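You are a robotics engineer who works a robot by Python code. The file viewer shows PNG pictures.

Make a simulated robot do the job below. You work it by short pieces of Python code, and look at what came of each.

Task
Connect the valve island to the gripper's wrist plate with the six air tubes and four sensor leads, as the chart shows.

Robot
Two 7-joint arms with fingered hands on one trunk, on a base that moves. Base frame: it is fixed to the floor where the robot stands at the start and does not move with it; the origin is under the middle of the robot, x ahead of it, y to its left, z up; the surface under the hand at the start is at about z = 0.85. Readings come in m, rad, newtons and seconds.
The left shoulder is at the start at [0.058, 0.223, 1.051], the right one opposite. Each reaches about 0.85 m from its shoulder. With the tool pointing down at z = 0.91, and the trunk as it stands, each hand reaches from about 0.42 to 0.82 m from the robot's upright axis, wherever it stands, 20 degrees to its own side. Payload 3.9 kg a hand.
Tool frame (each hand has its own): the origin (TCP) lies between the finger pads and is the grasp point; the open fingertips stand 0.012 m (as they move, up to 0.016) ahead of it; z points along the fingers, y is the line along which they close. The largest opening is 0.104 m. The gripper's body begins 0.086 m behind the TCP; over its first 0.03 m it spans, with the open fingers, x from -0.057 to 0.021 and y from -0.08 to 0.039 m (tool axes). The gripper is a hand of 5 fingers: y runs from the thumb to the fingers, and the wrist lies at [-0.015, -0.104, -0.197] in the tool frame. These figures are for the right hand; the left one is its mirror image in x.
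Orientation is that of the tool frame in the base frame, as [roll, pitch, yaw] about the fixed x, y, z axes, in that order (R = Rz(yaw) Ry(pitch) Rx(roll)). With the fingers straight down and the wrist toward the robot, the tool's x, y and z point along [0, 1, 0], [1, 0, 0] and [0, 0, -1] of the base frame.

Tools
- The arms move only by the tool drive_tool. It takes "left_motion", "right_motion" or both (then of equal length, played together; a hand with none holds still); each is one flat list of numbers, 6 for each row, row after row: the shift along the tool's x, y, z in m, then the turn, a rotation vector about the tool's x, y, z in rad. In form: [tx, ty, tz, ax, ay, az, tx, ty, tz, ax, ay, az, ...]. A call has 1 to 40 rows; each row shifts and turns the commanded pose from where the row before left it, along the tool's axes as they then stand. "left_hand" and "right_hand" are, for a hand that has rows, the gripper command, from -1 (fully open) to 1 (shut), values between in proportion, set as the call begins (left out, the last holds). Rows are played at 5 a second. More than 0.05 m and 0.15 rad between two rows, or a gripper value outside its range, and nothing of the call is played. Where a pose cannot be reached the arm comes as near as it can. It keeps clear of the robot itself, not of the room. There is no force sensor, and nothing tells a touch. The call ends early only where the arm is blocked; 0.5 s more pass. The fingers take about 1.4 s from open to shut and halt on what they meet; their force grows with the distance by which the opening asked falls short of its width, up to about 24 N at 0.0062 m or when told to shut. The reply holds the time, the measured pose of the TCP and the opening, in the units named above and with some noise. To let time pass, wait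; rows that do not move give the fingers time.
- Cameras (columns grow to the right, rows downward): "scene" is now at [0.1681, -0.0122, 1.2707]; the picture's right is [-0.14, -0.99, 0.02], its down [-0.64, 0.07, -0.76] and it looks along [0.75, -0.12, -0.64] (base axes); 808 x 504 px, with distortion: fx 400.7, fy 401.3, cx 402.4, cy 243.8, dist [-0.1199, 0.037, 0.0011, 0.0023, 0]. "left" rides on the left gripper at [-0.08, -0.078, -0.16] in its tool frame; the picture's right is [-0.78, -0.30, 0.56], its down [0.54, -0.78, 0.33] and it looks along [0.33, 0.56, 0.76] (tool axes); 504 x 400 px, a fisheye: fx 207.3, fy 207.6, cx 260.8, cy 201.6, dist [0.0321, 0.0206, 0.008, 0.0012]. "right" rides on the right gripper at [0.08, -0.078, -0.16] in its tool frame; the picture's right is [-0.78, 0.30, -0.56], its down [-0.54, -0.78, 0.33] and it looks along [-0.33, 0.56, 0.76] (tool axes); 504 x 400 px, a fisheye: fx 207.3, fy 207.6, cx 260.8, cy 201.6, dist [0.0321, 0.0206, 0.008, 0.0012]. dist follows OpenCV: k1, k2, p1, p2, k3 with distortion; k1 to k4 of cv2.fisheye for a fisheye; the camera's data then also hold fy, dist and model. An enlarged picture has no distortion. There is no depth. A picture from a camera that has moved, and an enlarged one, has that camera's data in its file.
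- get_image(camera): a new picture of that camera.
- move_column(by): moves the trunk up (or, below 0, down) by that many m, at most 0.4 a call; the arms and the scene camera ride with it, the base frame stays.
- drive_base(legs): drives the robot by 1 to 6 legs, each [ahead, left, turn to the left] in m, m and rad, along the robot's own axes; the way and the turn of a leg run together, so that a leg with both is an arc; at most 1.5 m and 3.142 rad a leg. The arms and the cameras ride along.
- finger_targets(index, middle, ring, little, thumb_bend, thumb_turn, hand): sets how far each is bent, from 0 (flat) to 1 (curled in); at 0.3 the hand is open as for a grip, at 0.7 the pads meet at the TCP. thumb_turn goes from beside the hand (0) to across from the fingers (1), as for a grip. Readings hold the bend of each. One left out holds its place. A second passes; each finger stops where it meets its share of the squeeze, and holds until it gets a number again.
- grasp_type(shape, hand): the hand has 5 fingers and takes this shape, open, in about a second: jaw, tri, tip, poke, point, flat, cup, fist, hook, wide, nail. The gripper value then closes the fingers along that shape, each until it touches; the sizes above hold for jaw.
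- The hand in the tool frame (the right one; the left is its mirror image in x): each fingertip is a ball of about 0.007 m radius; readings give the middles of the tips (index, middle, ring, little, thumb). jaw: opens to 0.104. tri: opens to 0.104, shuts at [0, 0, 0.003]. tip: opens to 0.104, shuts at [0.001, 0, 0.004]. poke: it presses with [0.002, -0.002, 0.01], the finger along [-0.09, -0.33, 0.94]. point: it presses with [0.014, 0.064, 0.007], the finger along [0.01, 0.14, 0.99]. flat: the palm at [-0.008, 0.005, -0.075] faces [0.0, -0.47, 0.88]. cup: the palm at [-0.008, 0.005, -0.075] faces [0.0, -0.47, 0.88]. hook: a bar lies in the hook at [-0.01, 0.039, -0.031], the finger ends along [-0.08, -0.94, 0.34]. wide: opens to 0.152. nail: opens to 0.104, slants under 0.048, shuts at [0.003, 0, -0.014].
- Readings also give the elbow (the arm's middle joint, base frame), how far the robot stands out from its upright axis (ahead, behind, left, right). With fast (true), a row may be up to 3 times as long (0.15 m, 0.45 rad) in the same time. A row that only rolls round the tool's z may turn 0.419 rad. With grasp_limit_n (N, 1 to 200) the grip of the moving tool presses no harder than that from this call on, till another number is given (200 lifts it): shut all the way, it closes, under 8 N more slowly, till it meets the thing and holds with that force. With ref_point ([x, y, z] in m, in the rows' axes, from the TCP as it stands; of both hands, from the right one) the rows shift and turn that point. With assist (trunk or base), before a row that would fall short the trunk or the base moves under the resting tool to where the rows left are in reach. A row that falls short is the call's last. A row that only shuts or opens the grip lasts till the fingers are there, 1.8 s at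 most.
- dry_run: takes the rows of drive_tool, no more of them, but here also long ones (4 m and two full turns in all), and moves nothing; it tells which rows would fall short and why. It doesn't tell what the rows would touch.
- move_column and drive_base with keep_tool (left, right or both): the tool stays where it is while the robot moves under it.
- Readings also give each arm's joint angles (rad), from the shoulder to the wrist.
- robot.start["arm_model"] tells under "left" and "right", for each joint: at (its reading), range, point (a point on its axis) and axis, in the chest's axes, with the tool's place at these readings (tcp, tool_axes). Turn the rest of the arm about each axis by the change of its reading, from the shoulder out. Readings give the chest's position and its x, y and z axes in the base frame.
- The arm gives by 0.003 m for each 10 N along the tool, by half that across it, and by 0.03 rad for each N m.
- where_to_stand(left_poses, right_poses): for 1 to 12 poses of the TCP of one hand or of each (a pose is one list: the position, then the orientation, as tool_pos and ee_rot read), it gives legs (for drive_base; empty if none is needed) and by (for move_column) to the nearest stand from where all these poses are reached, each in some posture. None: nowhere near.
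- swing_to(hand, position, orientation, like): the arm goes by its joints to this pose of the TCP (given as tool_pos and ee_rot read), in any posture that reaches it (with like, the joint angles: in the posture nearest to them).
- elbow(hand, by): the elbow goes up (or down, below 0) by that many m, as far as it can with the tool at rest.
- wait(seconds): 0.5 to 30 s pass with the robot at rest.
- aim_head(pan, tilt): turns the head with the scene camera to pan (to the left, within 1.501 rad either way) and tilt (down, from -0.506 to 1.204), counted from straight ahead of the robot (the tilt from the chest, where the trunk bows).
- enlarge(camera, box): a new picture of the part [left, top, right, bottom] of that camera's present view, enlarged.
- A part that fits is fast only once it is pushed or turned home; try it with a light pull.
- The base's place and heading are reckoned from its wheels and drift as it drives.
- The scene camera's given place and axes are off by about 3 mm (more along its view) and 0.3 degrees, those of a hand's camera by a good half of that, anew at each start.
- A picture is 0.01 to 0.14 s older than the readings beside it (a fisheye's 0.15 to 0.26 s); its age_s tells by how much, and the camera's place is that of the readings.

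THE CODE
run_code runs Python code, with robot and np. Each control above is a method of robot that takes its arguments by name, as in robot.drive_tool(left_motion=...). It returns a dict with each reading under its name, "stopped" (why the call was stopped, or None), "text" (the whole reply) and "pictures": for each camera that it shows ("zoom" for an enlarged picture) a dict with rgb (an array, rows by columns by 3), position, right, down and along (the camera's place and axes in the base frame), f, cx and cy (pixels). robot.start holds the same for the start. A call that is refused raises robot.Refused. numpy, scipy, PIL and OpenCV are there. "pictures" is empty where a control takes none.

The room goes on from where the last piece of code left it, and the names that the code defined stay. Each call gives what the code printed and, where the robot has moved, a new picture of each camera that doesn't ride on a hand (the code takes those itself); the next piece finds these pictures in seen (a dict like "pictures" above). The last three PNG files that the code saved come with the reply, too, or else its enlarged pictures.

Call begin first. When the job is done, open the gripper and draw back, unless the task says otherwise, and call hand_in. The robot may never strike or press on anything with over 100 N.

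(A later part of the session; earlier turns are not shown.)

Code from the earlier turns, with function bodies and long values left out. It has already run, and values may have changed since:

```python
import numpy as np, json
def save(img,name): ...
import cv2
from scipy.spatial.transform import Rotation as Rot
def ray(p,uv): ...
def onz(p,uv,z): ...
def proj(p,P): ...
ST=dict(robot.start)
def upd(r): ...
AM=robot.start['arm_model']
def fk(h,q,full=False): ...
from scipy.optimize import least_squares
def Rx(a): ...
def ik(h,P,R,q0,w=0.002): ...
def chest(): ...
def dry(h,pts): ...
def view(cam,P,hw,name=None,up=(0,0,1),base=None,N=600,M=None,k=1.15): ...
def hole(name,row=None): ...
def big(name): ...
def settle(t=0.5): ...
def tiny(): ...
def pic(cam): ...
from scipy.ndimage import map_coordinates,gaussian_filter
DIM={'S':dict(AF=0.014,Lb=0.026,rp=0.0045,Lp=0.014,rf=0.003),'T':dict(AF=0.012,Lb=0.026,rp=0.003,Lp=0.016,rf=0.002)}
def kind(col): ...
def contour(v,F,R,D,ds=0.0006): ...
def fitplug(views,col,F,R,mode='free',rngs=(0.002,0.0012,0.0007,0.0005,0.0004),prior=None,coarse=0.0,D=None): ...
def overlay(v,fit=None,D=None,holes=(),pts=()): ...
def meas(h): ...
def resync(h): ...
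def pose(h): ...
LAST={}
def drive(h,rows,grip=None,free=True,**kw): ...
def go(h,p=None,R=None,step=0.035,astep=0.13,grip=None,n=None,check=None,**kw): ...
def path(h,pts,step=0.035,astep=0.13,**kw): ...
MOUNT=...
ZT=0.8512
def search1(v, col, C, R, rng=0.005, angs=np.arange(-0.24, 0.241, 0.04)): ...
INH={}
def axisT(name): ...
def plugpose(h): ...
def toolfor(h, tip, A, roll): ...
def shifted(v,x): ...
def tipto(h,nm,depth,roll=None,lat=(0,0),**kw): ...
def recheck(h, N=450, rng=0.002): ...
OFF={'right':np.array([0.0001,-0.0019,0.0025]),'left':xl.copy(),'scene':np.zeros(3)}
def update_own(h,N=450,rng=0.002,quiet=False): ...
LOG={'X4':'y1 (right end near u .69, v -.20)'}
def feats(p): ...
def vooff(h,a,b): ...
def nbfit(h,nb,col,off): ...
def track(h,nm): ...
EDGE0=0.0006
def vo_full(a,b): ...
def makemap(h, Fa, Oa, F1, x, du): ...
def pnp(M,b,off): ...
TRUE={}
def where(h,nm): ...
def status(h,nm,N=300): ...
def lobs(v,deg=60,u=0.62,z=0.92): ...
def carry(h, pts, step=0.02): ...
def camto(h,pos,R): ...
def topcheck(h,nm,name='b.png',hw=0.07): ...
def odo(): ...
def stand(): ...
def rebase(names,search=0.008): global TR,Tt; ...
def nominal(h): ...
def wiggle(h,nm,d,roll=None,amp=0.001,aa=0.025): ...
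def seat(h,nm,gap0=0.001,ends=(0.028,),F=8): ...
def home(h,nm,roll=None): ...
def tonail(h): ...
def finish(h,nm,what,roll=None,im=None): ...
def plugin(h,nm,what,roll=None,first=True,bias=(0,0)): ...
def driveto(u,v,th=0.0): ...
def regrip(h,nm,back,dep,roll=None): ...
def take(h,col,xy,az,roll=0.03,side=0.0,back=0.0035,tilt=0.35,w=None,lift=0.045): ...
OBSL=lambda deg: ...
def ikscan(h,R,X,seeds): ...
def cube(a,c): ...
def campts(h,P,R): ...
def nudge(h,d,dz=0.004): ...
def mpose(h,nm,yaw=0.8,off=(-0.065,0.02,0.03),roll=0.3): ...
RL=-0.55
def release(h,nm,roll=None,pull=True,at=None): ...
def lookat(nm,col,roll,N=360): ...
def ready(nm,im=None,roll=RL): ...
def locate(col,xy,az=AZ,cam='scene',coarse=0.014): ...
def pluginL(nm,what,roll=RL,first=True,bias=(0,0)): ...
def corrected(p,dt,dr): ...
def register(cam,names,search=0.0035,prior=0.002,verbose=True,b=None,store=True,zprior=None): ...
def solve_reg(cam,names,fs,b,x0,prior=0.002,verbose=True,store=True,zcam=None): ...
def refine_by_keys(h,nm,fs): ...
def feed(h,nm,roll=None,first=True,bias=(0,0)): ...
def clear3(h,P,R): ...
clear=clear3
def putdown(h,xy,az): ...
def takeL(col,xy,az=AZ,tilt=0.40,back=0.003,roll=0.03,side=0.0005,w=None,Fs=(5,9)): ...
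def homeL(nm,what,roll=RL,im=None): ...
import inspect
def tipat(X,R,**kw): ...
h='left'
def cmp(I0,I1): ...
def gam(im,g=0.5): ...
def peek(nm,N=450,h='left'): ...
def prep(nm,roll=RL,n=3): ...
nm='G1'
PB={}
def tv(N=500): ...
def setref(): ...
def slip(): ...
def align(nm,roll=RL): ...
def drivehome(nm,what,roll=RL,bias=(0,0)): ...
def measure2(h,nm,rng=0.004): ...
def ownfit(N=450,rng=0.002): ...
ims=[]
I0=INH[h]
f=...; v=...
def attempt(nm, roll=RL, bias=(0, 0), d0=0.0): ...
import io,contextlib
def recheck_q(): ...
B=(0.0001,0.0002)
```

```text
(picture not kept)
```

```python
p=pic('scene');print('poster',onz(p,[(690,170),(708,238),(800,250)],ZT))
cp,cR=chest()
def arm(h,q):
    P,Rt,pts,axs=fk(h,q,True);return cp+cR@P,cR@Rt,cp+pts@cR.T
def spheres(h,q,fist=True):
    P,R,pts=arm(h,q);s=1 if h=='right' else -1
    S=[(P+R@np.array([-0.015*s,-0.005,-0.058]),0.062),(P+R@np.array([-0.015*s,-0.04,-0.12]),0.05),(P+R@np.array([-0.015*s,-0.075,-0.165]),0.045),(P+R@MOUNT[h][0],0.028),(P+R@(MOUNT[h][0]*0.5+np.array([-0.0075*s,-0.05,-0.1])),0.025),(pts[5],0.055),(pts[6],0.05)]
    S+=[(pts[3]+(pts[5]-pts[3])*t,0.06) for t in(0,0.25,0.5,0.75)]
    return np.array([x for x,_ in S]),np.array([r for _,r in S])
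def boxd(X,lo,hi): 
    d=np.maximum(np.array(lo)-X,X-np.array(hi));return np.linalg.norm(np.maximum(d,0),axis=1)+np.minimum(d.max(1),0)
BOX={'table':([0.36,-3,0],[1.1,3,ZT+0.012]),'plate':([0.759,-0.18,0.8],[0.87,0.2,0.93]),'grip':([0.78,-0.19,0.93],[0.96,0.22,1.25]),'poster':([0.70,-0.9,0.8],[1.1,-0.425,1.25]),'wall':([1.0,-3,0],[2,3,3])}
def rclear(q,XL,rL):
    X,r=spheres('right',q);o={k:(boxd(X,*b)-r).min() for k,b in BOX.items()}
    o['left']=(np.linalg.norm(X[:,None]-XL[None],axis=2)-r[:,None]-rL[None]).min();return o
def rview(q,T):
    P,R,_=arm('right',q);c=P+R@MOUNT['right'][0];Rc=R@MOUNT['right'][1];d=c-T;D=np.linalg.norm(d);x=Rc.T@(-d/D);th=np.arccos(x[2]);uv=th*x[:2]/max(np.hypot(*x[:2]),1e-9)
    t=np.linspace(0.02,0.3,15)[:,None];X,r=spheres('right',q);occ=(np.linalg.norm((c-d/D*t)[:,None]-X[None,:3],axis=2)-r[None,:3]).min()
    return D,np.arctan2(-d[1],-d[0]),np.arcsin(d[2]/D),uv,occ
def findobs(T,XL,rL,seeds,az=(1.33,1.48),el=(0.06,0.24)):
    lo,hi=np.array(AM['right']['range']).T;out=[]
    def f(q):
        D,a,e,uv,occ=rview(q,T);o=rclear(q,XL,rL);pos=lambda x:max(x,0)
        return np.r_[0.3*D,5*pos(az[0]-a),5*pos(a-az[1]),5*pos(el[0]-e),5*pos(e-el[1]),3*pos(abs(uv[0])-0.9),3*pos(abs(uv[1])-0.72),3*pos(np.hypot(*uv)-0.95),20*pos(0.005-occ),[30*pos(0.025-x) for x in o.values()],3*np.maximum(lo+0.2-q,0),3*np.maximum(q-hi+0.2,0),0.01*(q-q0)]
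    for q0 in seeds:
        s=least_squares(f,np.clip(q0,lo+0.01,hi-0.01),bounds=(lo,hi),max_nfev=40);out.append((s.cost,s.x))
    return sorted(out,key=lambda a:a[0])
XL,rL=spheres('left',ST['left_joint angles']);XL=XL+[0.02,0,0];print(np.round(XL,3))
rg=np.random.default_rng(0);qr=np.array(ST['right_joint angles']);print(qr)
lo,hi=np.array(AM['right']['range']).T
seeds=[np.r_[rg.uniform([0.5,0,-1.5,0.5],[2,1,1,1.8]),rg.uniform(lo[4:],hi[4:])*0.8] for k in range(14)]
import time;t0=time.time()
sol=findobs(hole('G1'),XL,rL,seeds)
for c,q in sol[:7]:
    D,a,e,uv,occ=rview(q,hole('G1'));print(round(c,4),np.round(q,2),'D %.2f az %.0f el %.0f'%(D,np.degrees(a),np.degrees(e)),np.round(uv,2),{k:int(x*1000) for k,x in rclear(q,XL,rL).items()},np.round(arm('right',q)[0],2))
print(time.time()-t0);tiny()
```

```text
poster [[ 0.9587 -0.4611  0.8512]
 [ 0.764  -0.4574  0.8512]
 [ 0.775  -0.5867  0.8512]]
[[ 0.704  0.03   0.928]
 [ 0.691 -0.032  0.962]
 [ 0.682 -0.085  0.981]
 [ 0.776 -0.096  0.988]
 [ 0.726 -0.11   0.992]
 [ 0.675 -0.126  0.992]
 [ 0.684 -0.076  0.973]
 [ 0.455  0.05   1.102]
 [ 0.51   0.006  1.074]
 [ 0.565 -0.038  1.047]
 [ 0.62  -0.082  1.019]]
[ 1.843  1.121 -0.742  1.763 -1.716  1.922 -2.658]
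0.0109 [ 1.29  0.7  -0.89  1.57 -0.2   0.62 -0.38] D 0.49 az 76 el 12 [-0.55 -0.72] {'table': 25, 'plate': 202, 'grip': 138, 'poster': 29, 'wall': 313, 'left': 113} [ 0.67 -0.28  1.13]
0.016 [ 1.24  0.74 -0.63  1.52  2.26 -1.07 -2.78] D 0.59 az 76 el 11 [-0.4  -0.24] {'table': 25, 'plate': 221, 'grip': 185, 'poster': 34, 'wall': 321, 'left': 153} [ 0.66 -0.33  1.07]
0.0223 [ 1.18  0.78 -0.24  1.42 -0.81  1.13  0.52] D 0.70 az 76 el 14 [-0.53 -0.6 ] {'table': 24, 'plate': 366, 'grip': 291, 'poster': 24, 'wall': 324, 'left': 303} [ 0.66 -0.46  1.18]
0.0248 [ 0.63  0.88 -0.06  1.83 -0.76  0.56 -0.79] D 0.74 az 76 el 10 [ 0.37 -0.54] {'table': 24, 'plate': 347, 'grip': 315, 'poster': 56, 'wall': 356, 'left': 291} [ 0.62 -0.5   1.13]
0.0297 [ 1.09  1.3  -0.91  1.44 -0.58  0.8  -2.57] D 0.81 az 76 el 13 [-0.43  0.25] {'table': 25, 'plate': 399, 'grip': 396, 'poster': 25, 'wall': 325, 'left': 379} [ 0.63 -0.56  0.96]
0.0341 [ 1.39  0.11  1.04  1.23  1.53 -1.67  2.07] D 0.87 az 82 el 14 [ 0.83 -0.48] {'table': 24, 'plate': 399, 'grip': 408, 'poster': 24, 'wall': 324, 'left': 331} [ 0.63 -0.64  1.23]
0.036 [ 1.19  1.43 -1.09  1.8  -1.64  0.35 -0.51] D 0.83 az 75 el 10 [0.14 0.63] {'table': 25, 'plate': 396, 'grip': 393, 'poster': 25, 'wall': 325, 'left': 376} [ 0.67 -0.59  0.96]
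4.328189849853516
at 1533 s; pictures: a.png
```

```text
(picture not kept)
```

```python
BOX['poster']=([0.75,-0.9,0.8],[1.1,-0.445,1.25])
BOX['body']=([-0.1,-0.33,0.5],[0.22,-0.09,1.4])
seeds=[qr]+[np.r_[rg.uniform([0,0,-1.5,0.8],[2,1.5,1,2.3]),rg.uniform(lo[4:],hi[4:])*0.8] for k in range(24)]
sol=findobs(hole('G1'),XL,rL,seeds,az=(0.48,0.62),el=(0.24,0.31))
for c,q in sol[:10]:
    D,a,e,uv,occ=rview(q,hole('G1'));P_,R_,pts=arm('right',q);print(round(c,4),np.round(q,2),'D %.2f az %.0f el %.0f'%(D,np.degrees(a),np.degrees(e)),np.round(uv,2),{k:int(x*1000) for k,x in rclear(q,XL,rL).items()},np.round(P_,2),'z',np.round(R_[:,2],2),'y',np.round(R_[:,1],2),'elbow',np.round(pts[3],2))
tiny()
```

```text
0.0088 [ 1.5   0.04 -1.18  1.98 -1.99  1.2   1.44] D 0.44 az 36 el 17 [-0.87  0.39] {'table': 55, 'plate': 314, 'grip': 328, 'poster': 256, 'wall': 506, 'body': 95, 'left': 24} [0.43 0.   0.97] z [ 0.61  0.75 -0.28] y [-0.66  0.28 -0.7 ] elbow [ 0.43 -0.43  0.98]
0.0093 [ 1.4   0.53 -1.27  2.09 -0.72 -0.53  1.25] D 0.45 az 36 el 14 [-0.77  0.44] {'table': 34, 'plate': 233, 'grip': 198, 'poster': 277, 'wall': 418, 'body': 144, 'left': 24} [ 0.56 -0.12  1.1 ] z [ 0.82  0.57 -0.07] y [-0.26  0.47  0.84] elbow [ 0.39 -0.58  0.96]
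0.0094 [ 1.42  0.18 -1.42  2.25 -2.53  1.07  0.7 ] D 0.44 az 36 el 18 [-0.77 -0.55] {'table': 24, 'plate': 324, 'grip': 333, 'poster': 266, 'wall': 516, 'body': 39, 'left': 82} [ 0.39 -0.01  0.96] z [0.21 0.97 0.14] y [ 0.18  0.1  -0.98] elbow [ 0.42 -0.48  0.95]
0.0099 [ 1.43  0.46 -1.15  2.04 -0.26 -0.21  0.88] D 0.47 az 36 el 18 [-0.68  0.66] {'table': 43, 'plate': 271, 'grip': 223, 'poster': 266, 'wall': 443, 'body': 149, 'left': 24} [ 0.52 -0.08  1.12] z [ 0.66  0.75 -0.11] y [-0.41  0.48  0.77] elbow [ 0.4  -0.57  0.97]
0.0112 [ 1.35  0.58 -1.24  2.14 -0.56 -0.36  1.48] D 0.50 az 36 el 14 [-0.38  0.59] {'table': 24, 'plate': 239, 'grip': 220, 'poster': 281, 'wall': 440, 'body': 119, 'left': 26} [ 0.52 -0.11  1.07] z [ 0.58  0.77 -0.25] y [-0.09  0.37  0.92] elbow [ 0.38 -0.6   0.95]
0.012 [ 1.39  0.54 -1.21  2.13  0.42 -0.17  0.44] D 0.51 az 36 el 14 [-0.26  0.67] {'table': 35, 'plate': 270, 'grip': 257, 'poster': 281, 'wall': 477, 'body': 106, 'left': 24} [ 0.47 -0.08  1.05] z [ 0.47  0.81 -0.35] y [-0.29  0.52  0.8 ] elbow [ 0.39 -0.59  0.96]
0.0421 [ 1.38  2.09  1.09  2.32 -0.76  1.73 -2.8 ] D 0.96 az 29 el 18 [-0.64 -0.71] {'table': 413, 'plate': 739, 'grip': 690, 'poster': 611, 'wall': 861, 'body': 24, 'left': 527} [ 0.12 -0.47  1.21] z [ 0.76 -0.49 -0.43] y [0.65 0.54 0.53] elbow [-0.05 -0.71  1.12]
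0.0436 [ 1.72  1.92  0.57  2.32  2.21 -1.32 -0.46] D 0.98 az 36 el 18 [-0.62 -0.72] {'table': 360, 'plate': 750, 'grip': 674, 'poster': 588, 'wall': 835, 'body': 81, 'left': 541} [ 0.16 -0.48  1.3 ] z [ 0.94 -0.32  0.08] y [0.29 0.92 0.28] elbow [-0.01 -0.74  1.07]
0.0437 [ 0.33  1.78  2.12  2.32  2.07 -1.57 -0.21] D 0.98 az 35 el 18 [-0.72 -0.61] {'table': 320, 'plate': 754, 'grip': 678, 'poster': 595, 'wall': 842, 'body': 73, 'left': 539} [ 0.15 -0.47  1.3 ] z [ 0.97 -0.22  0.08] y [0.18 0.93 0.33] elbow [ 0.09 -0.75  1.13]
0.0438 [ 1.53  1.85  0.8   2.32  2.16 -1.51 -0.26] D 0.98 az 35 el 18 [-0.62 -0.72] {'table': 351, 'plate': 746, 'grip': 675, 'poster': 583, 'wall': 831, 'body': 95, 'left': 546} [ 0.16 -0.5   1.28] z [ 0.92 -0.38 -0.07] y [0.38 0.85 0.37] elbow [ 0.01 -0.75  1.09]
at 1533 s; pictures: a.png
```

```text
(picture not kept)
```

```python
def findobs(T,XL,rL,seeds,az,el,mt=0.05,ml=0.05):
    lo,hi=np.array(AM['right']['range']).T;out=[]
    def f(q):
        D,a,e,uv,occ=rview(q,T);o=rclear(q,XL,rL);pos=lambda x:max(x,0)
        return np.r_[0.3*D,5*pos(az[0]-a),5*pos(a-az[1]),5*pos(el[0]-e),5*pos(e-el[1]),3*pos(abs(uv[0])-0.95),3*pos(abs(uv[1])-0.72),3*pos(np.hypot(*uv)-0.98),20*pos(0.005-occ),[30*pos({'table':mt,'left':ml}.get(k,0.05)-x) for k,x in o.items()],3*np.maximum(lo+0.25-q,0),3*np.maximum(q-hi+0.25,0),0.003*(q-q0)]
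    for q0 in seeds:
        s=least_squares(f,np.clip(q0,lo+0.01,hi-0.01),bounds=(lo,hi),max_nfev=120);out.append((s.cost,s.x))
    return sorted(out,key=lambda a:a[0])
def show(sol,T):
    for c,q in sol:
        D,a,e,uv,occ=rview(q,T);P_,R_,pts=arm('right',q);print(round(c,4),np.round(q,2),'D %.2f az %.0f el %.0f'%(D,np.degrees(a),np.degrees(e)),np.round(uv,2),{k:int(x*1000) for k,x in rclear(q,XL,rL).items() if x<0.2},np.round(P_,2),'z',np.round(R_[:,2],2),'y',np.round(R_[:,1],2),'elbow',np.round(pts[3],2))
seeds=[q for c,q in sol[:6]]+[qr]+[np.r_[rg.uniform([1,0,-1.8,1.2],[2,1.2,0,2.3]),rg.uniform(lo[4:],hi[4:])*0.8] for k in range(20)]
sol2=findobs(hole('G1'),XL,rL,seeds,(0.52,0.70),(0.25,0.33));show(sol2[:12],hole('G1'));tiny()
```

```text
0.0078 [ 1.88  0.28 -1.74  2.18  0.53 -0.53 -1.91] D 0.41 az 40 el 19 [-0.79 -0.58] {'table': 49, 'body': 82, 'left': 49} [ 0.41 -0.01  0.98] z [0.18 0.95 0.24] y [ 0.04  0.24 -0.97] elbow [ 0.43 -0.51  1.09]
0.0078 [ 1.45  0.47 -1.18  2.09 -0.23 -1.06  0.54] D 0.42 az 40 el 19 [-0.92 -0.33] {'table': 49, 'grip': 139, 'body': 144, 'left': 49} [ 0.64 -0.2   1.1 ] z [ 0.98 -0.01 -0.19] y [0.14 0.69 0.71] elbow [ 0.4  -0.57  0.97]
0.0079 [ 1.77  0.26 -1.59  2.15 -2.26  0.68  1.2 ] D 0.42 az 40 el 17 [-0.95 -0.22] {'table': 49, 'body': 83, 'left': 49} [ 0.42 -0.01  0.97] z [0.37 0.92 0.1 ] y [-0.24  0.2  -0.95] elbow [ 0.43 -0.5   1.06]
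0.0083 [ 1.55  0.13 -1.24  2.03 -1.89  1.24  1.06] D 0.43 az 40 el 19 [-0.95  0.24] {'table': 49, 'body': 100, 'left': 49} [ 0.43 -0.03  0.95] z [ 0.47  0.84 -0.28] y [-0.5  -0.   -0.86] elbow [ 0.44 -0.46  0.99]
0.0084 [ 1.44  0.55 -1.21  2.08 -0.36 -0.8   0.91] D 0.43 az 40 el 19 [-0.95  0.03] {'table': 49, 'grip': 145, 'body': 155, 'left': 49} [ 0.62 -0.18  1.11] z [ 0.95  0.27 -0.17] y [-0.01  0.55  0.83] elbow [ 0.39 -0.59  0.97]
0.0087 [ 1.44  0.59 -1.26  2.1  -0.69 -0.52  1.06] D 0.44 az 40 el 15 [-0.95  0.2 ] {'table': 49, 'grip': 186, 'body': 153, 'left': 49} [ 0.58 -0.15  1.11] z [0.89 0.45 0.02] y [-0.32  0.6   0.73] elbow [ 0.39 -0.6   0.97]
0.0092 [ 1.72  0.23 -1.41  2.   -1.63  0.93  1.45] D 0.45 az 40 el 14 [-0.73  0.65] {'table': 51, 'body': 110, 'left': 50} [ 0.42 -0.04  0.94] z [ 0.53  0.73 -0.44] y [-0.79  0.22 -0.58] elbow [ 0.44 -0.49  1.05]
0.0093 [ 1.44  0.62 -1.31  2.03 -1.26 -0.45  1.93] D 0.46 az 40 el 14 [-0.8   0.56] {'table': 49, 'grip': 191, 'body': 170, 'left': 49} [ 0.56 -0.14  1.11] z [0.73 0.69 0.02] y [-0.36  0.35  0.87] elbow [ 0.38 -0.61  0.97]
0.0093 [ 1.48  0.19 -1.37  2.19 -2.38  0.96  0.78] D 0.42 az 37 el 19 [-0.83 -0.52] {'table': 49, 'body': 62, 'left': 56} [0.4  0.   0.98] z [0.24 0.96 0.17] y [ 0.03  0.17 -0.99] elbow [ 0.43 -0.48  0.97]
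0.0094 [ 1.44  0.5  -1.07  2.09  0.08 -0.39  0.2 ] D 0.46 az 40 el 19 [-0.95  0.2 ] {'table': 49, 'body': 151, 'left': 49} [ 0.56 -0.12  1.14] z [ 0.86  0.51 -0.01] y [-0.42  0.71  0.57] elbow [ 0.4  -0.58  0.97]
0.0095 [ 2.    0.34 -1.7   2.25  0.68 -0.48 -1.19] D 0.46 az 40 el 14 [-0.95  0.01] {'table': 89, 'body': 72, 'left': 50} [ 0.41 -0.03  1.01] z [0.54 0.84 0.09] y [-0.5   0.41 -0.77] elbow [ 0.42 -0.53  1.13]
0.0101 [ 1.44  0.52 -1.07  2.07  0.51 -0.19 -0.11] D 0.47 az 40 el 18 [-0.88  0.44] {'table': 50, 'body': 158, 'left': 49} [ 0.52 -0.11  1.14] z [ 0.73  0.69 -0.04] y [-0.54  0.61  0.58] elbow [ 0.4  -0.58  0.97]
at 1533 s; pictures: a.png
```

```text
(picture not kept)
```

```python
qg=sol2[2][1].copy();qr=np.array(ST['right_joint angles'])
qm=np.r_[2.0,1.0,-1.1,1.85,qg[4:]]
def jpath(qs,n=8):
    out=[]
    for a,b in zip(qs[:-1],qs[1:]): out+=[a+(b-a)*t for t in np.linspace(0,1,n+1)[1:]]
    return out
QP=jpath([qr,qm,qg])
for q in QP:
    P_,R_,pts=arm('right',q);print(np.round(P_,2),np.round(R_[:,2],2),np.round(pts[3],2),{k:int(x*1000) for k,x in rclear(q,XL,rL).items() if x<0.15})
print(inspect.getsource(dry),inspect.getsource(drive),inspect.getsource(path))
print(dry('right',[arm('right',q)[:2] for q in QP]))
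tiny()
```

```text
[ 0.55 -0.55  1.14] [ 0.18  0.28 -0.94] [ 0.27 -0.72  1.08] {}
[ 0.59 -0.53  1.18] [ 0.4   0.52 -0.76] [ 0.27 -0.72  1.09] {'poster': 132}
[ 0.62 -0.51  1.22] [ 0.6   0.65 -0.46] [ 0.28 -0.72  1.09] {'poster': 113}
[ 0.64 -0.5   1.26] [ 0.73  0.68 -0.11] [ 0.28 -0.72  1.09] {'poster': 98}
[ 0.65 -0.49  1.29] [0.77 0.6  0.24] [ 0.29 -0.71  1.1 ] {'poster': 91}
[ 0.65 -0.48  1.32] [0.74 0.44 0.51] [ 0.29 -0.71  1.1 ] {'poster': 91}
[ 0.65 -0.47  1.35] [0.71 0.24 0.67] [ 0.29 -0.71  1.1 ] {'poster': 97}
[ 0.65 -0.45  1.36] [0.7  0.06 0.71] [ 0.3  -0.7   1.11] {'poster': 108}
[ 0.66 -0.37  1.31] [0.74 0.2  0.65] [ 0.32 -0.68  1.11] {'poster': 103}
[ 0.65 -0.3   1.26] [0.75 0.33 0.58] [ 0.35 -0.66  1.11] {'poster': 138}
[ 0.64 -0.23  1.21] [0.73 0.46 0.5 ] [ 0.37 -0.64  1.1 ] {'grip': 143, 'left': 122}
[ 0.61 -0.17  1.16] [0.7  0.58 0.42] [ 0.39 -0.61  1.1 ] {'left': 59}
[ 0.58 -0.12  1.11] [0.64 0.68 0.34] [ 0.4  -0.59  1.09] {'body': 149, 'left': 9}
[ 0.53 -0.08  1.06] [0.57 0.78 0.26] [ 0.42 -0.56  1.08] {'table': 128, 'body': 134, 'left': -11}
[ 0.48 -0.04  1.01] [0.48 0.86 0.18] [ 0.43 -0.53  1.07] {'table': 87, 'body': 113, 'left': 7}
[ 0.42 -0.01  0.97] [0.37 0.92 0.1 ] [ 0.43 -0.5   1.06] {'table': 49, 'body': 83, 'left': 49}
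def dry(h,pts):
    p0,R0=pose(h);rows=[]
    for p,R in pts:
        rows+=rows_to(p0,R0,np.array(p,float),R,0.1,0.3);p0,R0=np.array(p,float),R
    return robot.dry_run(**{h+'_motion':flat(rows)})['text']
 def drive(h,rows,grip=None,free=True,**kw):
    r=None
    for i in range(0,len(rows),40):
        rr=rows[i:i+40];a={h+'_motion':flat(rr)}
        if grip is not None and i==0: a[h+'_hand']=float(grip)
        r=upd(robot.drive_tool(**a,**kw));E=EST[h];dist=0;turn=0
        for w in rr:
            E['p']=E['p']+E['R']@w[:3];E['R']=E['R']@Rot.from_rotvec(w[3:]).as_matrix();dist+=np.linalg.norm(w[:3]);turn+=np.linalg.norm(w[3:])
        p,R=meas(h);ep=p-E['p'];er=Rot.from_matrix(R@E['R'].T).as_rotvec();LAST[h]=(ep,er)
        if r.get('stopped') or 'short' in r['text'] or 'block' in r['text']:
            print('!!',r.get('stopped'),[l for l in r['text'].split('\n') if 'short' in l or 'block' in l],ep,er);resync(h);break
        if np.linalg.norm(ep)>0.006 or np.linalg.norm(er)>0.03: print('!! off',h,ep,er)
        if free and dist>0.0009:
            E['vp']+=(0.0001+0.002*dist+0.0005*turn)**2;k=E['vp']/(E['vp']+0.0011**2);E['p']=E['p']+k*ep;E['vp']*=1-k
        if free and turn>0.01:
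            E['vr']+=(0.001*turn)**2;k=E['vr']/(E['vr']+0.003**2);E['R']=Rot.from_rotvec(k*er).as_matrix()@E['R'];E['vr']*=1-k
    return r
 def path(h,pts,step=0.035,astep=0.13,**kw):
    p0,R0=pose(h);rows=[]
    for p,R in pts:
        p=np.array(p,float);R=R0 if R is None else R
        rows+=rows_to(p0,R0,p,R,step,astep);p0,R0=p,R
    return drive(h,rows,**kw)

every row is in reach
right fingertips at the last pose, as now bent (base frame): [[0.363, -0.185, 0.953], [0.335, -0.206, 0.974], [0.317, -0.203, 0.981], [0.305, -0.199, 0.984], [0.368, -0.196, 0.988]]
at 1533 s; pictures: scene, a.png
```

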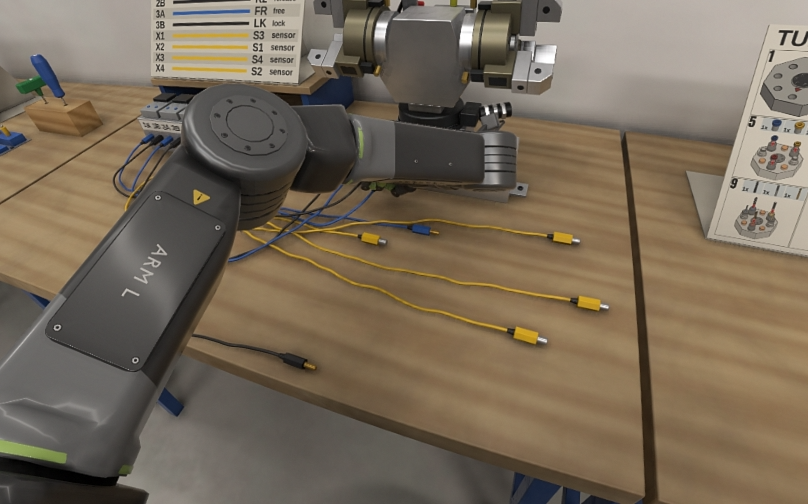

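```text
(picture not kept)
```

```python
Pg,Rg,_=arm('right',qg)
W=[arm('right',q)[:2] for q in QP[:8]]
W=[(np.array([min(P_[0],0.58),P_[1],min(P_[2],1.25)]),R_) for P_,R_ in W]
W2=[(np.array([0.53,-0.33,1.10]),Rg)]
W3=[(np.array([0.46,-0.22,1.02]),Rg),(Pg+[0,-0.08,0.01],Rg),(Pg,Rg)]
q=qr
for P_,R_ in W+W2+W3:
    q,e1,e2,m=ik('right',cR.T@(P_-cp),cR.T@R_,q);print(np.round(P_,2),np.round(q,2),round(e1,4),round(m,2),np.round(arm('right',q)[2][3],2),{k:int(x*1000) for k,x in rclear(q,XL,rL).items() if x<0.15})
print(dry('right',W+W2+W3).split('\n')[0])
tipto(h,nm,-0.04,RL,step=0.008,free=False)
upd(robot.grasp_type(shape='fist',hand='right'))
path('right',W+W2,step=0.03,astep=0.13);settle()
print(np.round(ST['right_joint angles'],2),ST['right_elbow'],ST['chest position'],LAST['right'],meas('left')[0]-pose('left')[0])
save(pic('right')['rgb'],'a.png')
```

```text
[ 0.55 -0.55  1.14] [ 2.24  1.2  -1.29  1.77 -1.64  1.58 -2.15] 0.0 0.43 [ 0.23 -0.74  1.12] {}
[ 0.58 -0.53  1.18] [ 2.18  1.18 -1.21  1.81 -1.73  1.47 -1.65] 0.0 0.53 [ 0.24 -0.73  1.12] {'poster': 141}
[ 0.58 -0.51  1.22] [ 2.13  1.21 -1.12  1.91 -1.8   1.4  -1.13] 0.0 0.6 [ 0.23 -0.74  1.11] {}
[ 0.58 -0.5   1.25] [ 2.06  1.22 -1.04  2.   -1.88  1.3  -0.63] 0.0 0.52 [ 0.23 -0.74  1.1 ] {}
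[ 0.58 -0.49  1.25] [ 1.9   1.27 -0.97  2.13 -2.03  1.13 -0.09] 0.0 0.38 [ 0.22 -0.74  1.08] {}
[ 0.58 -0.48  1.25] [ 1.7   1.27 -0.85  2.22 -2.22  0.99  0.43] 0.0 0.3 [ 0.23 -0.75  1.06] {}
[ 0.58 -0.47  1.25] [ 1.29  1.08 -0.43  2.26 -2.37  1.    0.75] 0.0 0.25 [ 0.27 -0.72  1.  ] {'table': 103}
[ 0.58 -0.45  1.25] [ 1.11  0.79 -0.19  2.28 -2.42  1.03  0.93] 0.0 0.23 [ 0.31 -0.67  0.93] {'table': 21}
[ 0.53 -0.33  1.1 ] [ 1.64  1.09 -0.99  1.94 -0.92  1.11 -0.18] 0.0 0.57 [ 0.28 -0.72  1.04] {'table': 137}
[ 0.46 -0.22  1.02] [ 1.5   0.96 -1.09  2.32 -1.42  0.82  0.28] 0.0 0.2 [ 0.31 -0.69  1.01] {'table': 95, 'body': 141, 'left': 147}
[ 0.42 -0.09  0.98] [ 1.44  0.49 -1.22  2.33 -2.06  0.92  0.81] 0.0 0.18 [ 0.4  -0.57  0.97] {'table': 46, 'body': 83, 'left': 89}
[ 0.42 -0.01  0.97] [ 1.5   0.24 -1.35  2.15 -2.22  0.91  0.95] 0.0 0.36 [ 0.43 -0.49  0.98] {'table': 49, 'body': 83, 'left': 49}
every row is in reach
[ 1.22  0.8  -0.35  1.94 -1.23  1.47  0.01] [0.0287, -0.7397, 0.9535] [-0.0216, -0.2235, 1.0578] (array([ 0.0023, -0.0004, -0.0028]), array([-0.0001, -0.0018, -0.0044])) [ 0.0001  0.0012 -0.0011]
at 1545 s; pictures: scene, a.png
```

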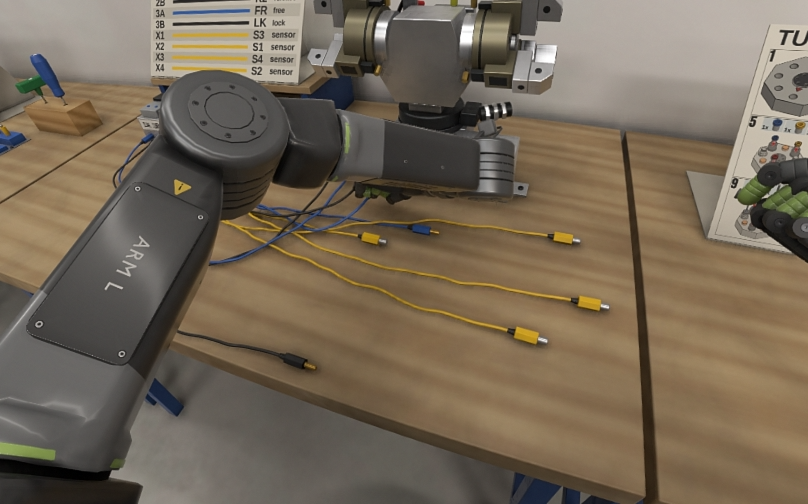

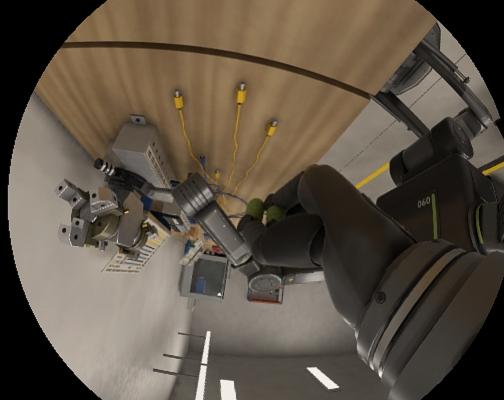

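```python
def rstate():
    global cp,cR,XL,rL
    cp,cR=chest();XL,rL=spheres('left',ST['left_joint angles']);q=np.array(ST['right_joint angles']);o=rclear(q,XL,rL)
    print(np.round(q,2),'elbow',np.round(arm('right',q)[2][3],3),{k:int(x*1000) for k,x in o.items() if x<0.15},'chest',ST['chest position'][2]);return min(o.values())
rstate()
upd(robot.elbow(hand='right',by=0.14));resync('right');rstate()
for P_ in([0.49,-0.27,1.06],[0.46,-0.22,1.02],[0.44,-0.15,1.0]):
    go('right',P_,Rg,step=0.02);
    if rstate()<0.035: break
settle();save(cv2.resize(pic('right')['rgb'],None,fx=1.6,fy=1.6),'a.png')
```

```text
[ 1.22  0.8  -0.35  1.94 -1.23  1.47  0.01] elbow [ 0.326 -0.664  0.952] {'table': 35} chest 1.0578
[ 1.93  1.16 -1.38  1.94 -0.76  0.99 -0.32] elbow [ 0.257 -0.727  1.087] {} chest 1.0609
!! off right [-0.001   0.0035  0.0053] [-0.0011 -0.0029 -0.0012]
[ 2.    1.11 -1.51  2.18 -0.92  0.75 -0.1 ] elbow [ 0.27  -0.719  1.093] {'table': 145} chest 1.057
[ 1.98  1.02 -1.65  2.33 -1.23  0.53  0.16] elbow [ 0.295 -0.704  1.099] {'table': 100, 'body': 137, 'left': 126} chest 1.0605
[ 2.05  0.77 -1.76  2.37 -1.78  0.41  0.78] elbow [ 0.351 -0.648  1.123] {'table': 79, 'body': 99, 'left': 97} chest 1.0563
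at 1553 s; pictures: scene, a.png
```

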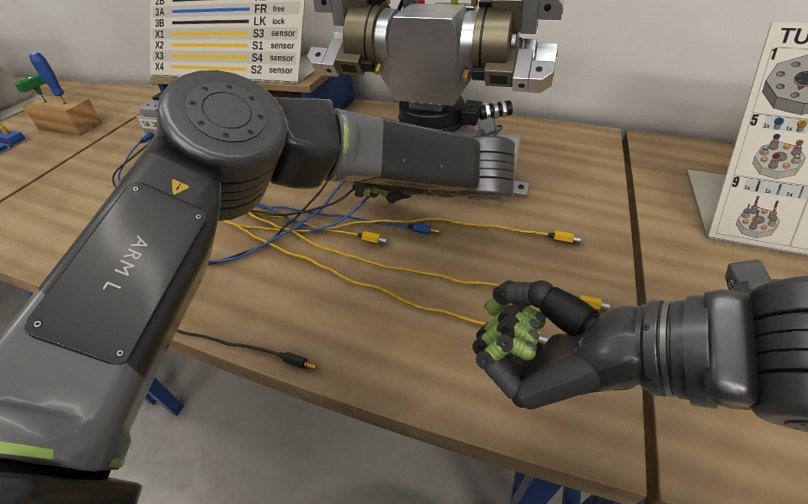

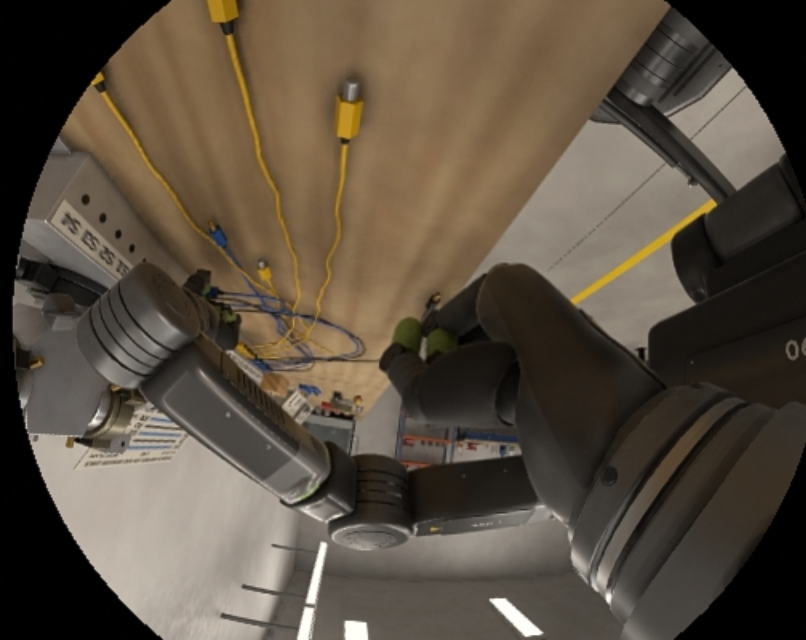

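```python
for P_ in(Pg+[0,-0.08,0.012],Pg+[0,-0.03,0.003],Pg):
    go('right',P_,Rg,step=0.015);
    if rstate()<0.03: break
settle();pp=plugpose('left')
v=view('right',pp['tip'],0.06,N=700);v['rgb']=gam(v['rgb'],0.65)
save(overlay(v,dict(pp,F=pp['C']+pp['R'][:,0]*0.0135)),'a.png')
```

```text
[ 1.9   0.55 -1.64  2.34 -2.13  0.57  1.13] elbow [ 0.4   -0.587  1.095] {'table': 65, 'body': 80, 'left': 73} chest 1.0559
[ 1.82  0.37 -1.62  2.24 -2.25  0.64  1.21] elbow [ 0.424 -0.535  1.079] {'table': 54, 'body': 81, 'left': 53} chest 1.0588
[ 1.81  0.27 -1.61  2.17 -2.29  0.67  1.25] elbow [ 0.434 -0.503  1.072] {'table': 49, 'body': 79, 'left': 43} chest 1.057
at 1558 s; pictures: scene, a.png
```

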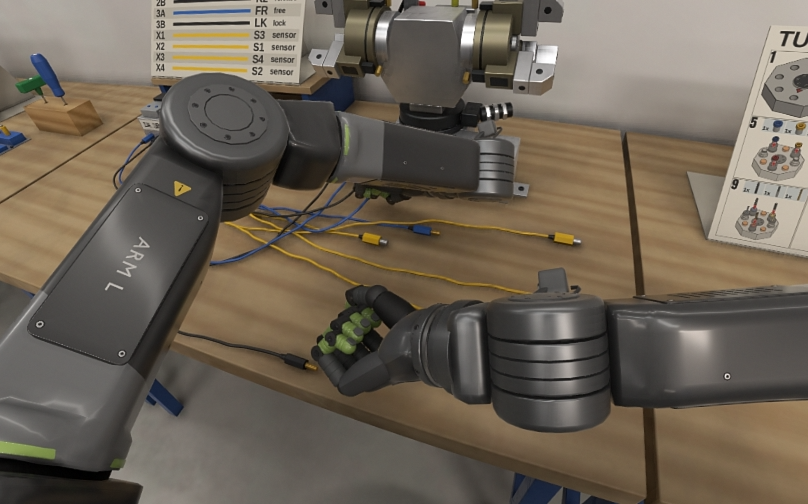

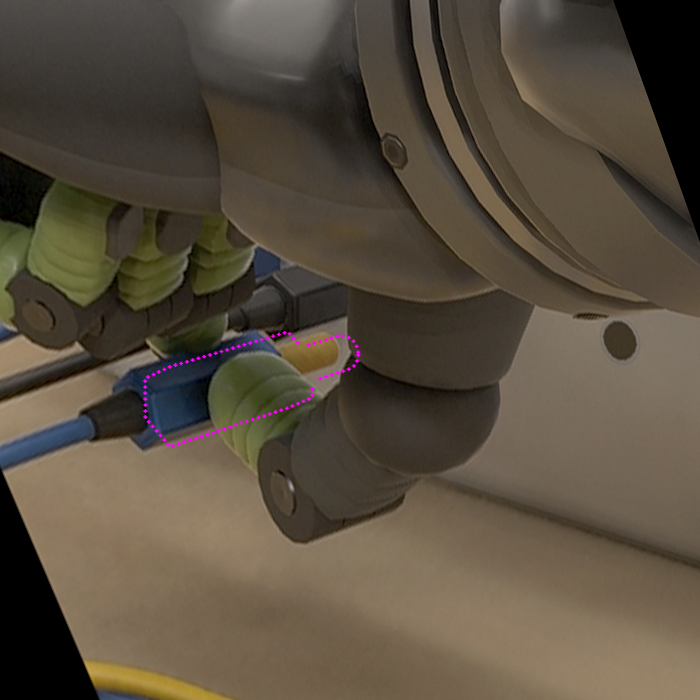

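```python
q=np.array(ST['right_joint angles'])
s=findobs(hole('G1'),XL,rL,[q],(0.56,0.60),(0.28,0.31),mt=0.04,ml=0.035);show(s,hole('G1'))
Pg2,Rg2,_=arm('right',s[0][1]);print(Pg2-pose('right')[0],np.degrees(Rot.from_matrix(Rg2@Rg.T).magnitude()))
if min(rclear(s[0][1],XL,rL).values())>0.03 and np.linalg.norm(Pg2-pose('right')[0])<0.08:
    go('right',Pg2,Rg2,step=0.012,astep=0.06);rstate()
if align(nm):
    rstate();pp=plugpose('left');print(where(h,nm))
    v=view('right',hole(nm),0.03,N=700);v['rgb']=gam(v['rgb'],0.65)
    save(v['rgb'],'a.png')
```

```text
0.0074 [ 1.55  0.14 -1.51  2.11 -2.61  0.85  1.  ] D 0.40 az 34 el 18 [-0.8  -0.57] {'table': 39, 'body': 62, 'left': 34} [0.41 0.03 0.98] z [0.28 0.93 0.25] y [ 0.08  0.24 -0.97] elbow [ 0.44 -0.46  0.99]
[-0.0054  0.0417  0.0034] 19.346777011228625
[ 1.72  0.14 -1.64  2.13 -2.67  0.77  1.21] elbow [ 0.44  -0.461  1.044] {'table': 41, 'body': 61, 'left': 35} chest 1.0565
reg left [-3.7  0.1 -1.9] change [-2.   0.2  0.7] turn [-0.6 -0.  -9. ] 5 of 5 mrad 0.13 
recheck tip mm [-0.5 -0.1  0.1] axis deg [-0.  -0.1 -0.1] 0.77 w 0.005
reg left [-4.3 -1.5 -2.3] change [-0.6 -1.6 -0.4] turn [ -0.3  -0.  -10.7] 5 of 5 mrad 0.2 
recheck tip mm [-0.6 -0.2  0. ] axis deg [-0.  -0.3 -0.5] 0.76 w 0.005
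recheck tip mm [-1.4 -0.3  0.3] axis deg [-0.   0.4  0.6] 0.71 w 0.005
vo [-0.   0.2  1.4 -4.8 -0.5  1.7] 159 sd [0.23 0.13] edge 1.4 (0.10)
[ 1.72  0.14 -1.64  2.13 -2.67  0.77  1.21] elbow [ 0.441 -0.461  1.044] {'table': 41, 'body': 61, 'left': 29} chest 1.0565
(array([-0.0062, -0.0005,  0.0005]), array([ 0.0009, -0.0006,  0.0004]), 143)
at 1565 s; pictures: scene, a.png
```

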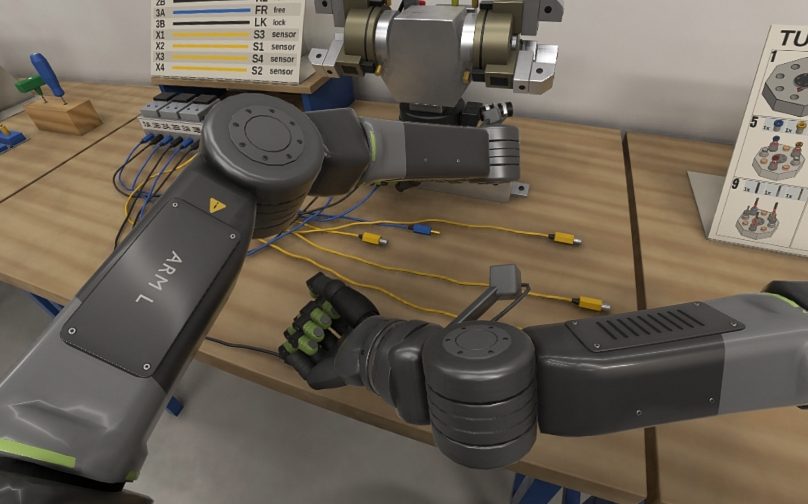

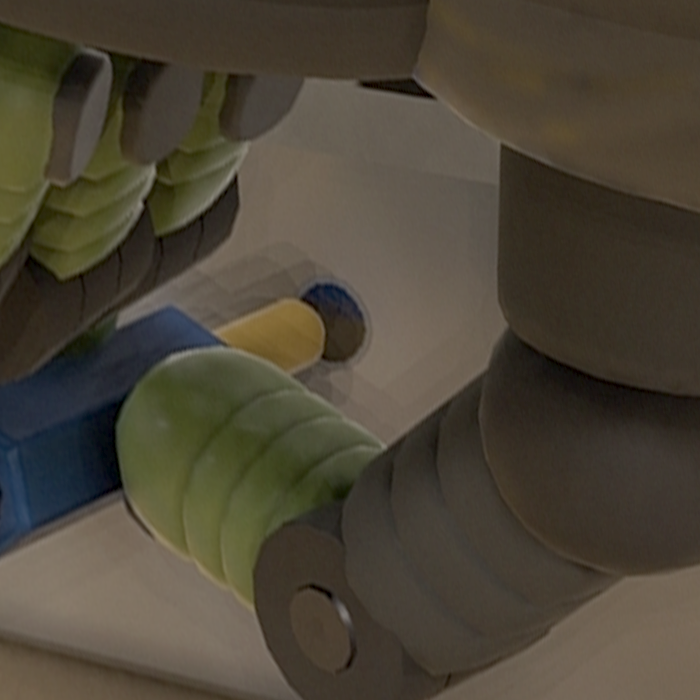

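```python
print(EDGE0,INH[h])
pp=plugpose(h);v=view(h,pp['C']+[0.008,0.012,0],0.04,N=700,up=(1,0,0));v['rgb']=gam(v['rgb'],0.6)
save(overlay(v,dict(pp,F=pp['C']+pp['R'][:,0]*0.0135)),'a.png')
```

```text
0.0006 (array([-0.0042, -0.0023, -0.008 ]), array([[-0.9826,  0.0352, -0.1823],
       [ 0.0342,  0.9994,  0.0085],
       [ 0.1825,  0.0022, -0.9832]]))
at 1565 s; pictures: a.png
```

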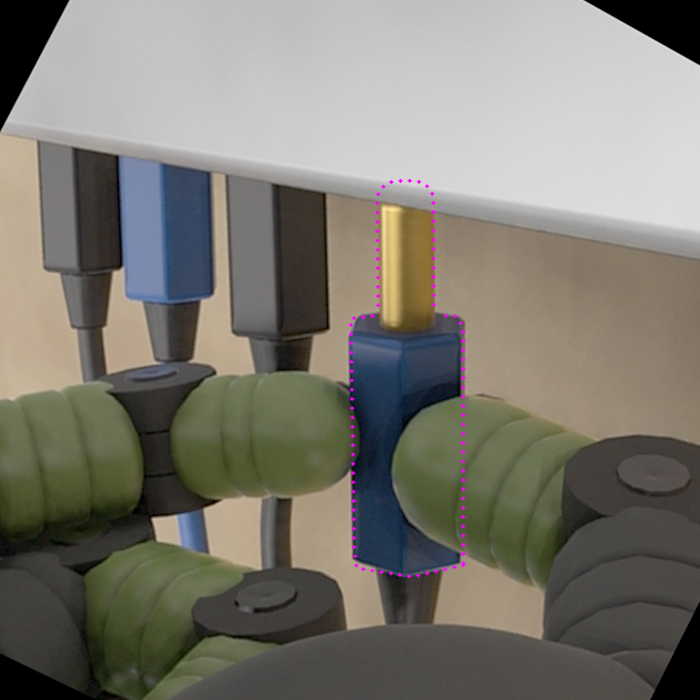

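```python
def rimfit(v,nm,search=0.004,skip=None):
    # port's rim in picture v; returns the ray to its centre
    C=hole(nm);r=0.00495 if big(nm) else 0.00345;sc=v['f']/np.linalg.norm(C-v['position'])
    th=np.linspace(0,2*np.pi,72,endpoint=False);q=proj(v,C+np.c_[0*th,np.cos(th),np.sin(th)]*r)
    t=np.roll(q,-1,0)-np.roll(q,1,0);nn=np.c_[t[:,1],-t[:,0]];nn/=np.linalg.norm(nn,axis=1)[:,None]
    if (nn*(q-q.mean(0))).sum()<0: nn=-nn
    ax=proj(v,C+[0.001,0,0])[0]-proj(v,C)[0];ax/=np.linalg.norm(ax);k=nn@ax>-0.25;q,nn=q[k],nn[k]
    g=np.log(gaussian_filter(v['rgb'].astype(np.float32)[...,:2].mean(2),1.5)+8);gy,gx=np.gradient(gaussian_filter(g,1.0));mag=np.hypot(gx,gy)+0.012;gx/=mag;gy/=mag
    m=int(search*sc);S=np.zeros((2*m+1,2*m+1))
    for a,n_ in zip(np.round(q).astype(int),nn):
        sl=(slice(a[1]-m,a[1]+m+1),slice(a[0]-m,a[0]+m+1));S+=np.clip(gx[sl]*n_[0]+gy[sl]*n_[1],0,1)**3
    j=np.unravel_index(np.argmax(S),S.shape);off=np.array([j[1]-m,j[0]-m],float)
    for it in range(2):
        s=np.arange(-4,4.01,0.25);pr=lambda o: map_coordinates(g,[q[:,1,None]+off[1]+nn[:,1,None]*(s+o),q[:,0,None]+off[0]+nn[:,0,None]*(s+o)],order=1,mode='nearest')
        e=s[np.argmax(pr(1.5)-pr(-1.5),1)];off=off+least_squares(lambda x:nn@x-e,[0,0],loss='cauchy',f_scale=0.7).x
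    return off,S.max()/len(q),q+off
def pinfit(v,col,tip,R,search=0.004):
    D=DIM[kind(col)];F=tip-R[:,0]*D['Lp'];X,q,nn,k,_=contour(v,F,R,D,0.0002);sel=(k==1)&(X[:,0]>D['Lp']-0.0065);q,nn=q[sel],nn[sel]
    sc=v['f']/np.linalg.norm(tip-v['position']);im=gaussian_filter(v['rgb'].astype(np.float32),(1.2,1.2,0))+4
    if col=='y': g=np.log(im.mean(2));sgn=0
    else: g=np.log(im[...,0])*0.9+np.log(im[...,1])*0.4-np.log(im[...,2]);sgn=1
    def prof(off,s):
        pr=lambda o: map_coordinates(g,[q[:,1,None]+off[1]+nn[:,1,None]*(s+o),q[:,0,None]+off[0]+nn[:,0,None]*(s+o)],order=1,mode='nearest')
        E=pr(-2)-pr(2);return np.clip(E if sgn else np.abs(E),0,None)
    m=int(search*sc);s=np.arange(-int(m*1.5)-2,int(m*1.5)+3);E=np.clip(prof((0,0),s),0,0.3);S=np.array([[i,j] for i in range(-m,m+1) for j in range(-m,m+1)])
    def score(off):
        pr=lambda o: map_coordinates(g,[q[None,:,1]+off[:,1,None]+nn[None,:,1]*o,q[None,:,0]+off[:,0,None]+nn[None,:,0]*o],order=1,mode='nearest')
        E=pr(-2)-pr(2);return np.clip(E if sgn else np.abs(E),0,0.3).mean(1)
    tot=score(S.astype(float));off=S[np.argmax(tot)].astype(float)
    for it in range(2):
        s=np.arange(-4,4.01,0.25);E=prof(off,s);e=s[np.argmax(E,1)];w=np.clip(E.max(1)/0.2,0,1)
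        off=off+least_squares(lambda x:w*(nn@x-e),[0,0],loss='cauchy',f_scale=0.7).x
    return off,tot.max()/0.3,q+off
def nbu(nm,names=None):
    # depth check from the rears of the plugs already seated: + means the camera is further ahead than reckoned
    h='left';where(h,nm);o,dr,n=TRUE[h];out=[];ims=[]
    for nb in names:
        col=LOG[nb][0];A=axisT(nb);C=hole(nb)-A[:,0]*0.027;tip=plugpose(h)['tip'];off=OFF[h]+o+np.cross(dr,C-tip)
        v=shifted(view(h,C-off,0.014,N=280,up=(1,0,0)),off);D=dict(DIM[kind(col)]);D['Lp']=0.0005;D['rf']=0.0002
        v['rgb']=gam(v['rgb'],0.6);ims.append(overlay(v,dict(F=hole(nb),R=A@Rx(0.55),col=col),D))
    return np.hstack(ims)
def side(nm,du=0.0,N=500):
    h='left';err,o,n=where(h,nm);pp=plugpose(h);A=axisT(nm);Hh=hole(nm);tip=Hh+A@(err+[du,0,0])
    v=view('right',Hh-OFF['right'],0.016,N=N);v=shifted(v,OFF['right'])
    oh,ch,qh=rimfit(v,nm);sc=v['f']/np.linalg.norm(Hh-v['position']);sh=-(v['right']*oh[0]+v['down']*oh[1])/sc
    v=shifted(v,sh);OFF['right']=OFF['right']+sh
    op,cp_,qp=pinfit(v,pp['col'],tip,pp['R']);d=ray(v,proj(v,tip)[0]+op)[0];X=v['position']+d*(tip[0]-v['position'][0])/d[0];e2=A.T@(X-Hh)
    im=gam(v['rgb'],0.6)
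    for a in qh[::2]: cv2.circle(im,(int(a[0]*16),int(a[1]*16)),16,(0,255,255),-1,cv2.LINE_AA,4)
    for a in qp[::3]: cv2.circle(im,(int(a[0]*16),int(a[1]*16)),16,(255,0,255),-1,cv2.LINE_AA,4)
    print('  left says',np.round(err*1000,1),'right says',np.round(e2*1000,1),'rim %.2f pin %.2f'%(ch,cp_));return err,e2,im
OFF['right']=np.zeros(3)
e1,e2,im=side(nm);e1,e2,im2=side(nm)
save(np.hstack([im,im2]),'a.png');save(nbu(nm,['LK','FR','R1']),'b.png')
```

```text
left says [-6.2 -0.4  0.5] right says [-6.2 -1.2  1.6] rim 0.77 pin 0.68
  left says [-6.2 -0.4  0.5] right says [-6.2 -1.3  1.7] rim 0.76 pin 0.69
at 1565 s; pictures: a.png, b.png
```

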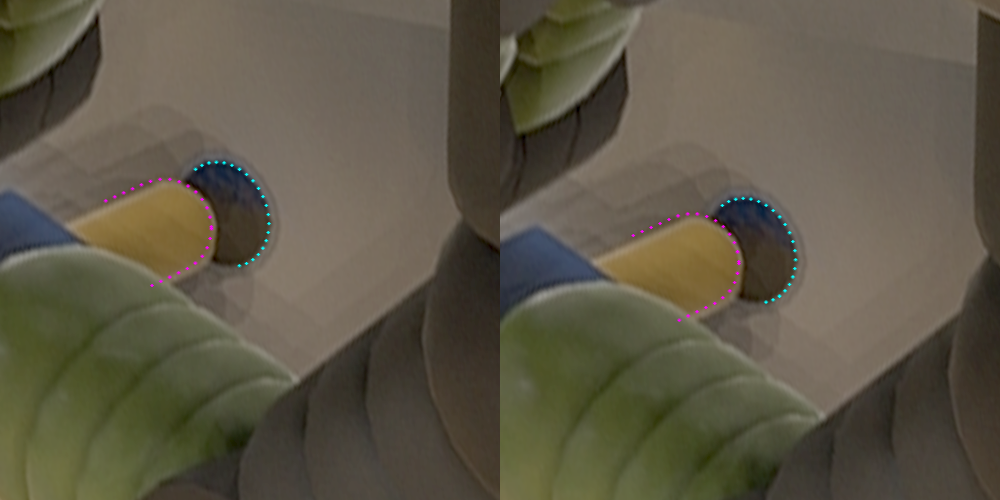

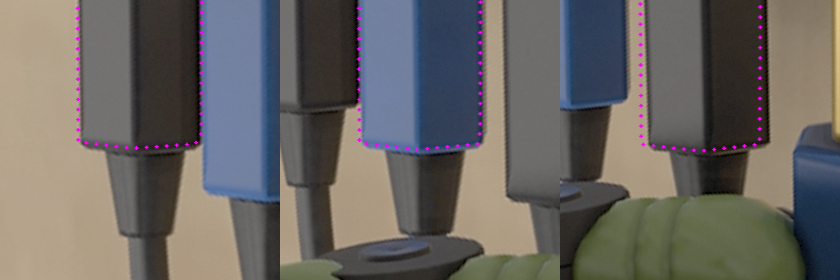

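```python
def servo(nm,roll=RL,bias=(0,0),ds=(-0.0045,-0.0035,-0.003,-0.0025,-0.002,-0.0023,-0.0018,-0.0022,-0.0017),tol=0.0004):
    # keeps the left camera's reckoning for the hand, and learns from the right camera where the tip really is
    h='left';hist=PB['hist'];dl=[];b=np.array(bias,float)
    for it,d in enumerate(ds):
        e1,e2,im=side(nm);hist.append(OFF[h]+TRUE[h][0]);dl.append((e2-e1)[1:])
        if it>=2 and np.hypot(e2[1],e2[2])<tol and e2[0]>-0.0036: break
        b=-np.mean(dl[-3:],0);OFF[h]=np.mean(hist[-3:],0);tipto(h,nm,d,roll,lat=b,step=0.002,free=False);settle()
    PB['b']=b;return b,im
def creep(nm,b,roll=RL):
    h='left';setref();ims=[];ims2=[]
    for d in(-0.0005,0.0008,0.002,0.0032,0.0048,0.0068,0.009):
        k=np.clip((0.008-d)/0.005,0,1);tipto(h,nm,d,roll,lat=np.array(b)*k,step=0.0015,free=False);settle()
        if d<0.0025: err,e2,i2=side(nm,N=400)
        else: err,o,n=where(h,nm);i2=gam(view('right',hole(nm)-OFF['right'],0.016,N=400)['rgb'],0.6)
        s,l,q,im=slip();ims.append(im);ims2.append(i2[:,50:350])
        print('  cmd %.1f hand'%(d*1000),np.round(err*1000,1),'slip %.1f left %.1f q %.2f'%(s*1000,l*1000,q),'w',ST[h+'_grip_width'])
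        ok=s<=(0.0009 if d<0.004 else 0.0016)
        if not ok: break
    save(np.vstack([np.hstack(ims[-4:]),np.hstack(ims2[-4:])]),'a.png');return ok
print(clear(h,*toolfor(h,hole(nm)+[0.018,0,0],axisT(nm),RL)))
b,im=servo(nm);print(b);save(im,'b.png')
print(creep(nm,b))
```

```text
({'hub': 40, 'flange': 63, 'jaw': 14, 'gland': 13, 'plate': 41}, array([-0.123, -0.089]))
  left says [-6.2 -0.5  0.5] right says [-6.2 -1.2  1.6] rim 0.76 pin 0.69
  left says [-4.2 -0.3 -0.9] right says [-4.2 -1.2  0.3] rim 0.77 pin 0.72
  left says [-3.3  1.3 -0.3] right says [-3.3  0.5  0.7] rim 0.76 pin 0.75
  left says [-3.4  1.2 -0.4] right says [-3.4  0.2  0.7] rim 0.76 pin 0.75
  left says [-3.   1.7 -1.8] right says [-3.  -0.1  0.6] rim 0.77 pin 0.76
  left says [-2.   0.8 -1.7] right says [-2. -1. -0.] rim 0.76 pin 0.81
  left says [-2.1  0.9 -1.8] right says [-2.1 -0.7  0. ] rim 0.77 pin 0.80
  left says [-0.7  2.3 -2.1] right says [-0.7  1.1 -0.8] rim 0.79 pin 0.80
  left says [-1.5  2.3 -1.4] right says [-1.5  0.9 -0.6] rim 0.78 pin 0.82
[ 0.0014 -0.0013]
  left says [ 0.4  0.7 -1.2] right says [ 0.4  0.5 -1.6] rim 0.75 pin 0.94
  cmd -0.5 hand [ 0.4  0.7 -1.2] slip 0.0 left 0.0 q 1.00 w 0.0048
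  left says [ 1.   1.4 -1.1] right says [ 1.   0.9 -1. ] rim 0.75 pin 0.88
  cmd 0.8 hand [ 1.   1.4 -1.1] slip 0.0 left 0.0 q 1.00 w 0.0048
  left says [ 2.1  1.4 -2.2] right says [ 2.1  0.4 -0.2] rim 0.63 pin 0.93
  cmd 2.0 hand [ 2.1  1.4 -2.2] slip -0.2 left -0.3 q 0.99 w 0.0048
  cmd 3.2 hand [ 3.   1.7 -1.7] slip -0.2 left -0.3 q 0.99 w 0.0048
  cmd 4.8 hand [ 4.6  1.3 -1.6] slip 0.5 left -0.5 q 0.98 w 0.0037
  cmd 6.8 hand [ 6.6  0.5 -0.7] slip 1.5 left -0.5 q 0.99 w 0.0033
  cmd 9.0 hand [ 7.6  0.4 -0.2] slip 1.9 left -0.5 q 0.99 w 0.0032
False
at 1582 s; pictures: scene, b.png, a.png
```

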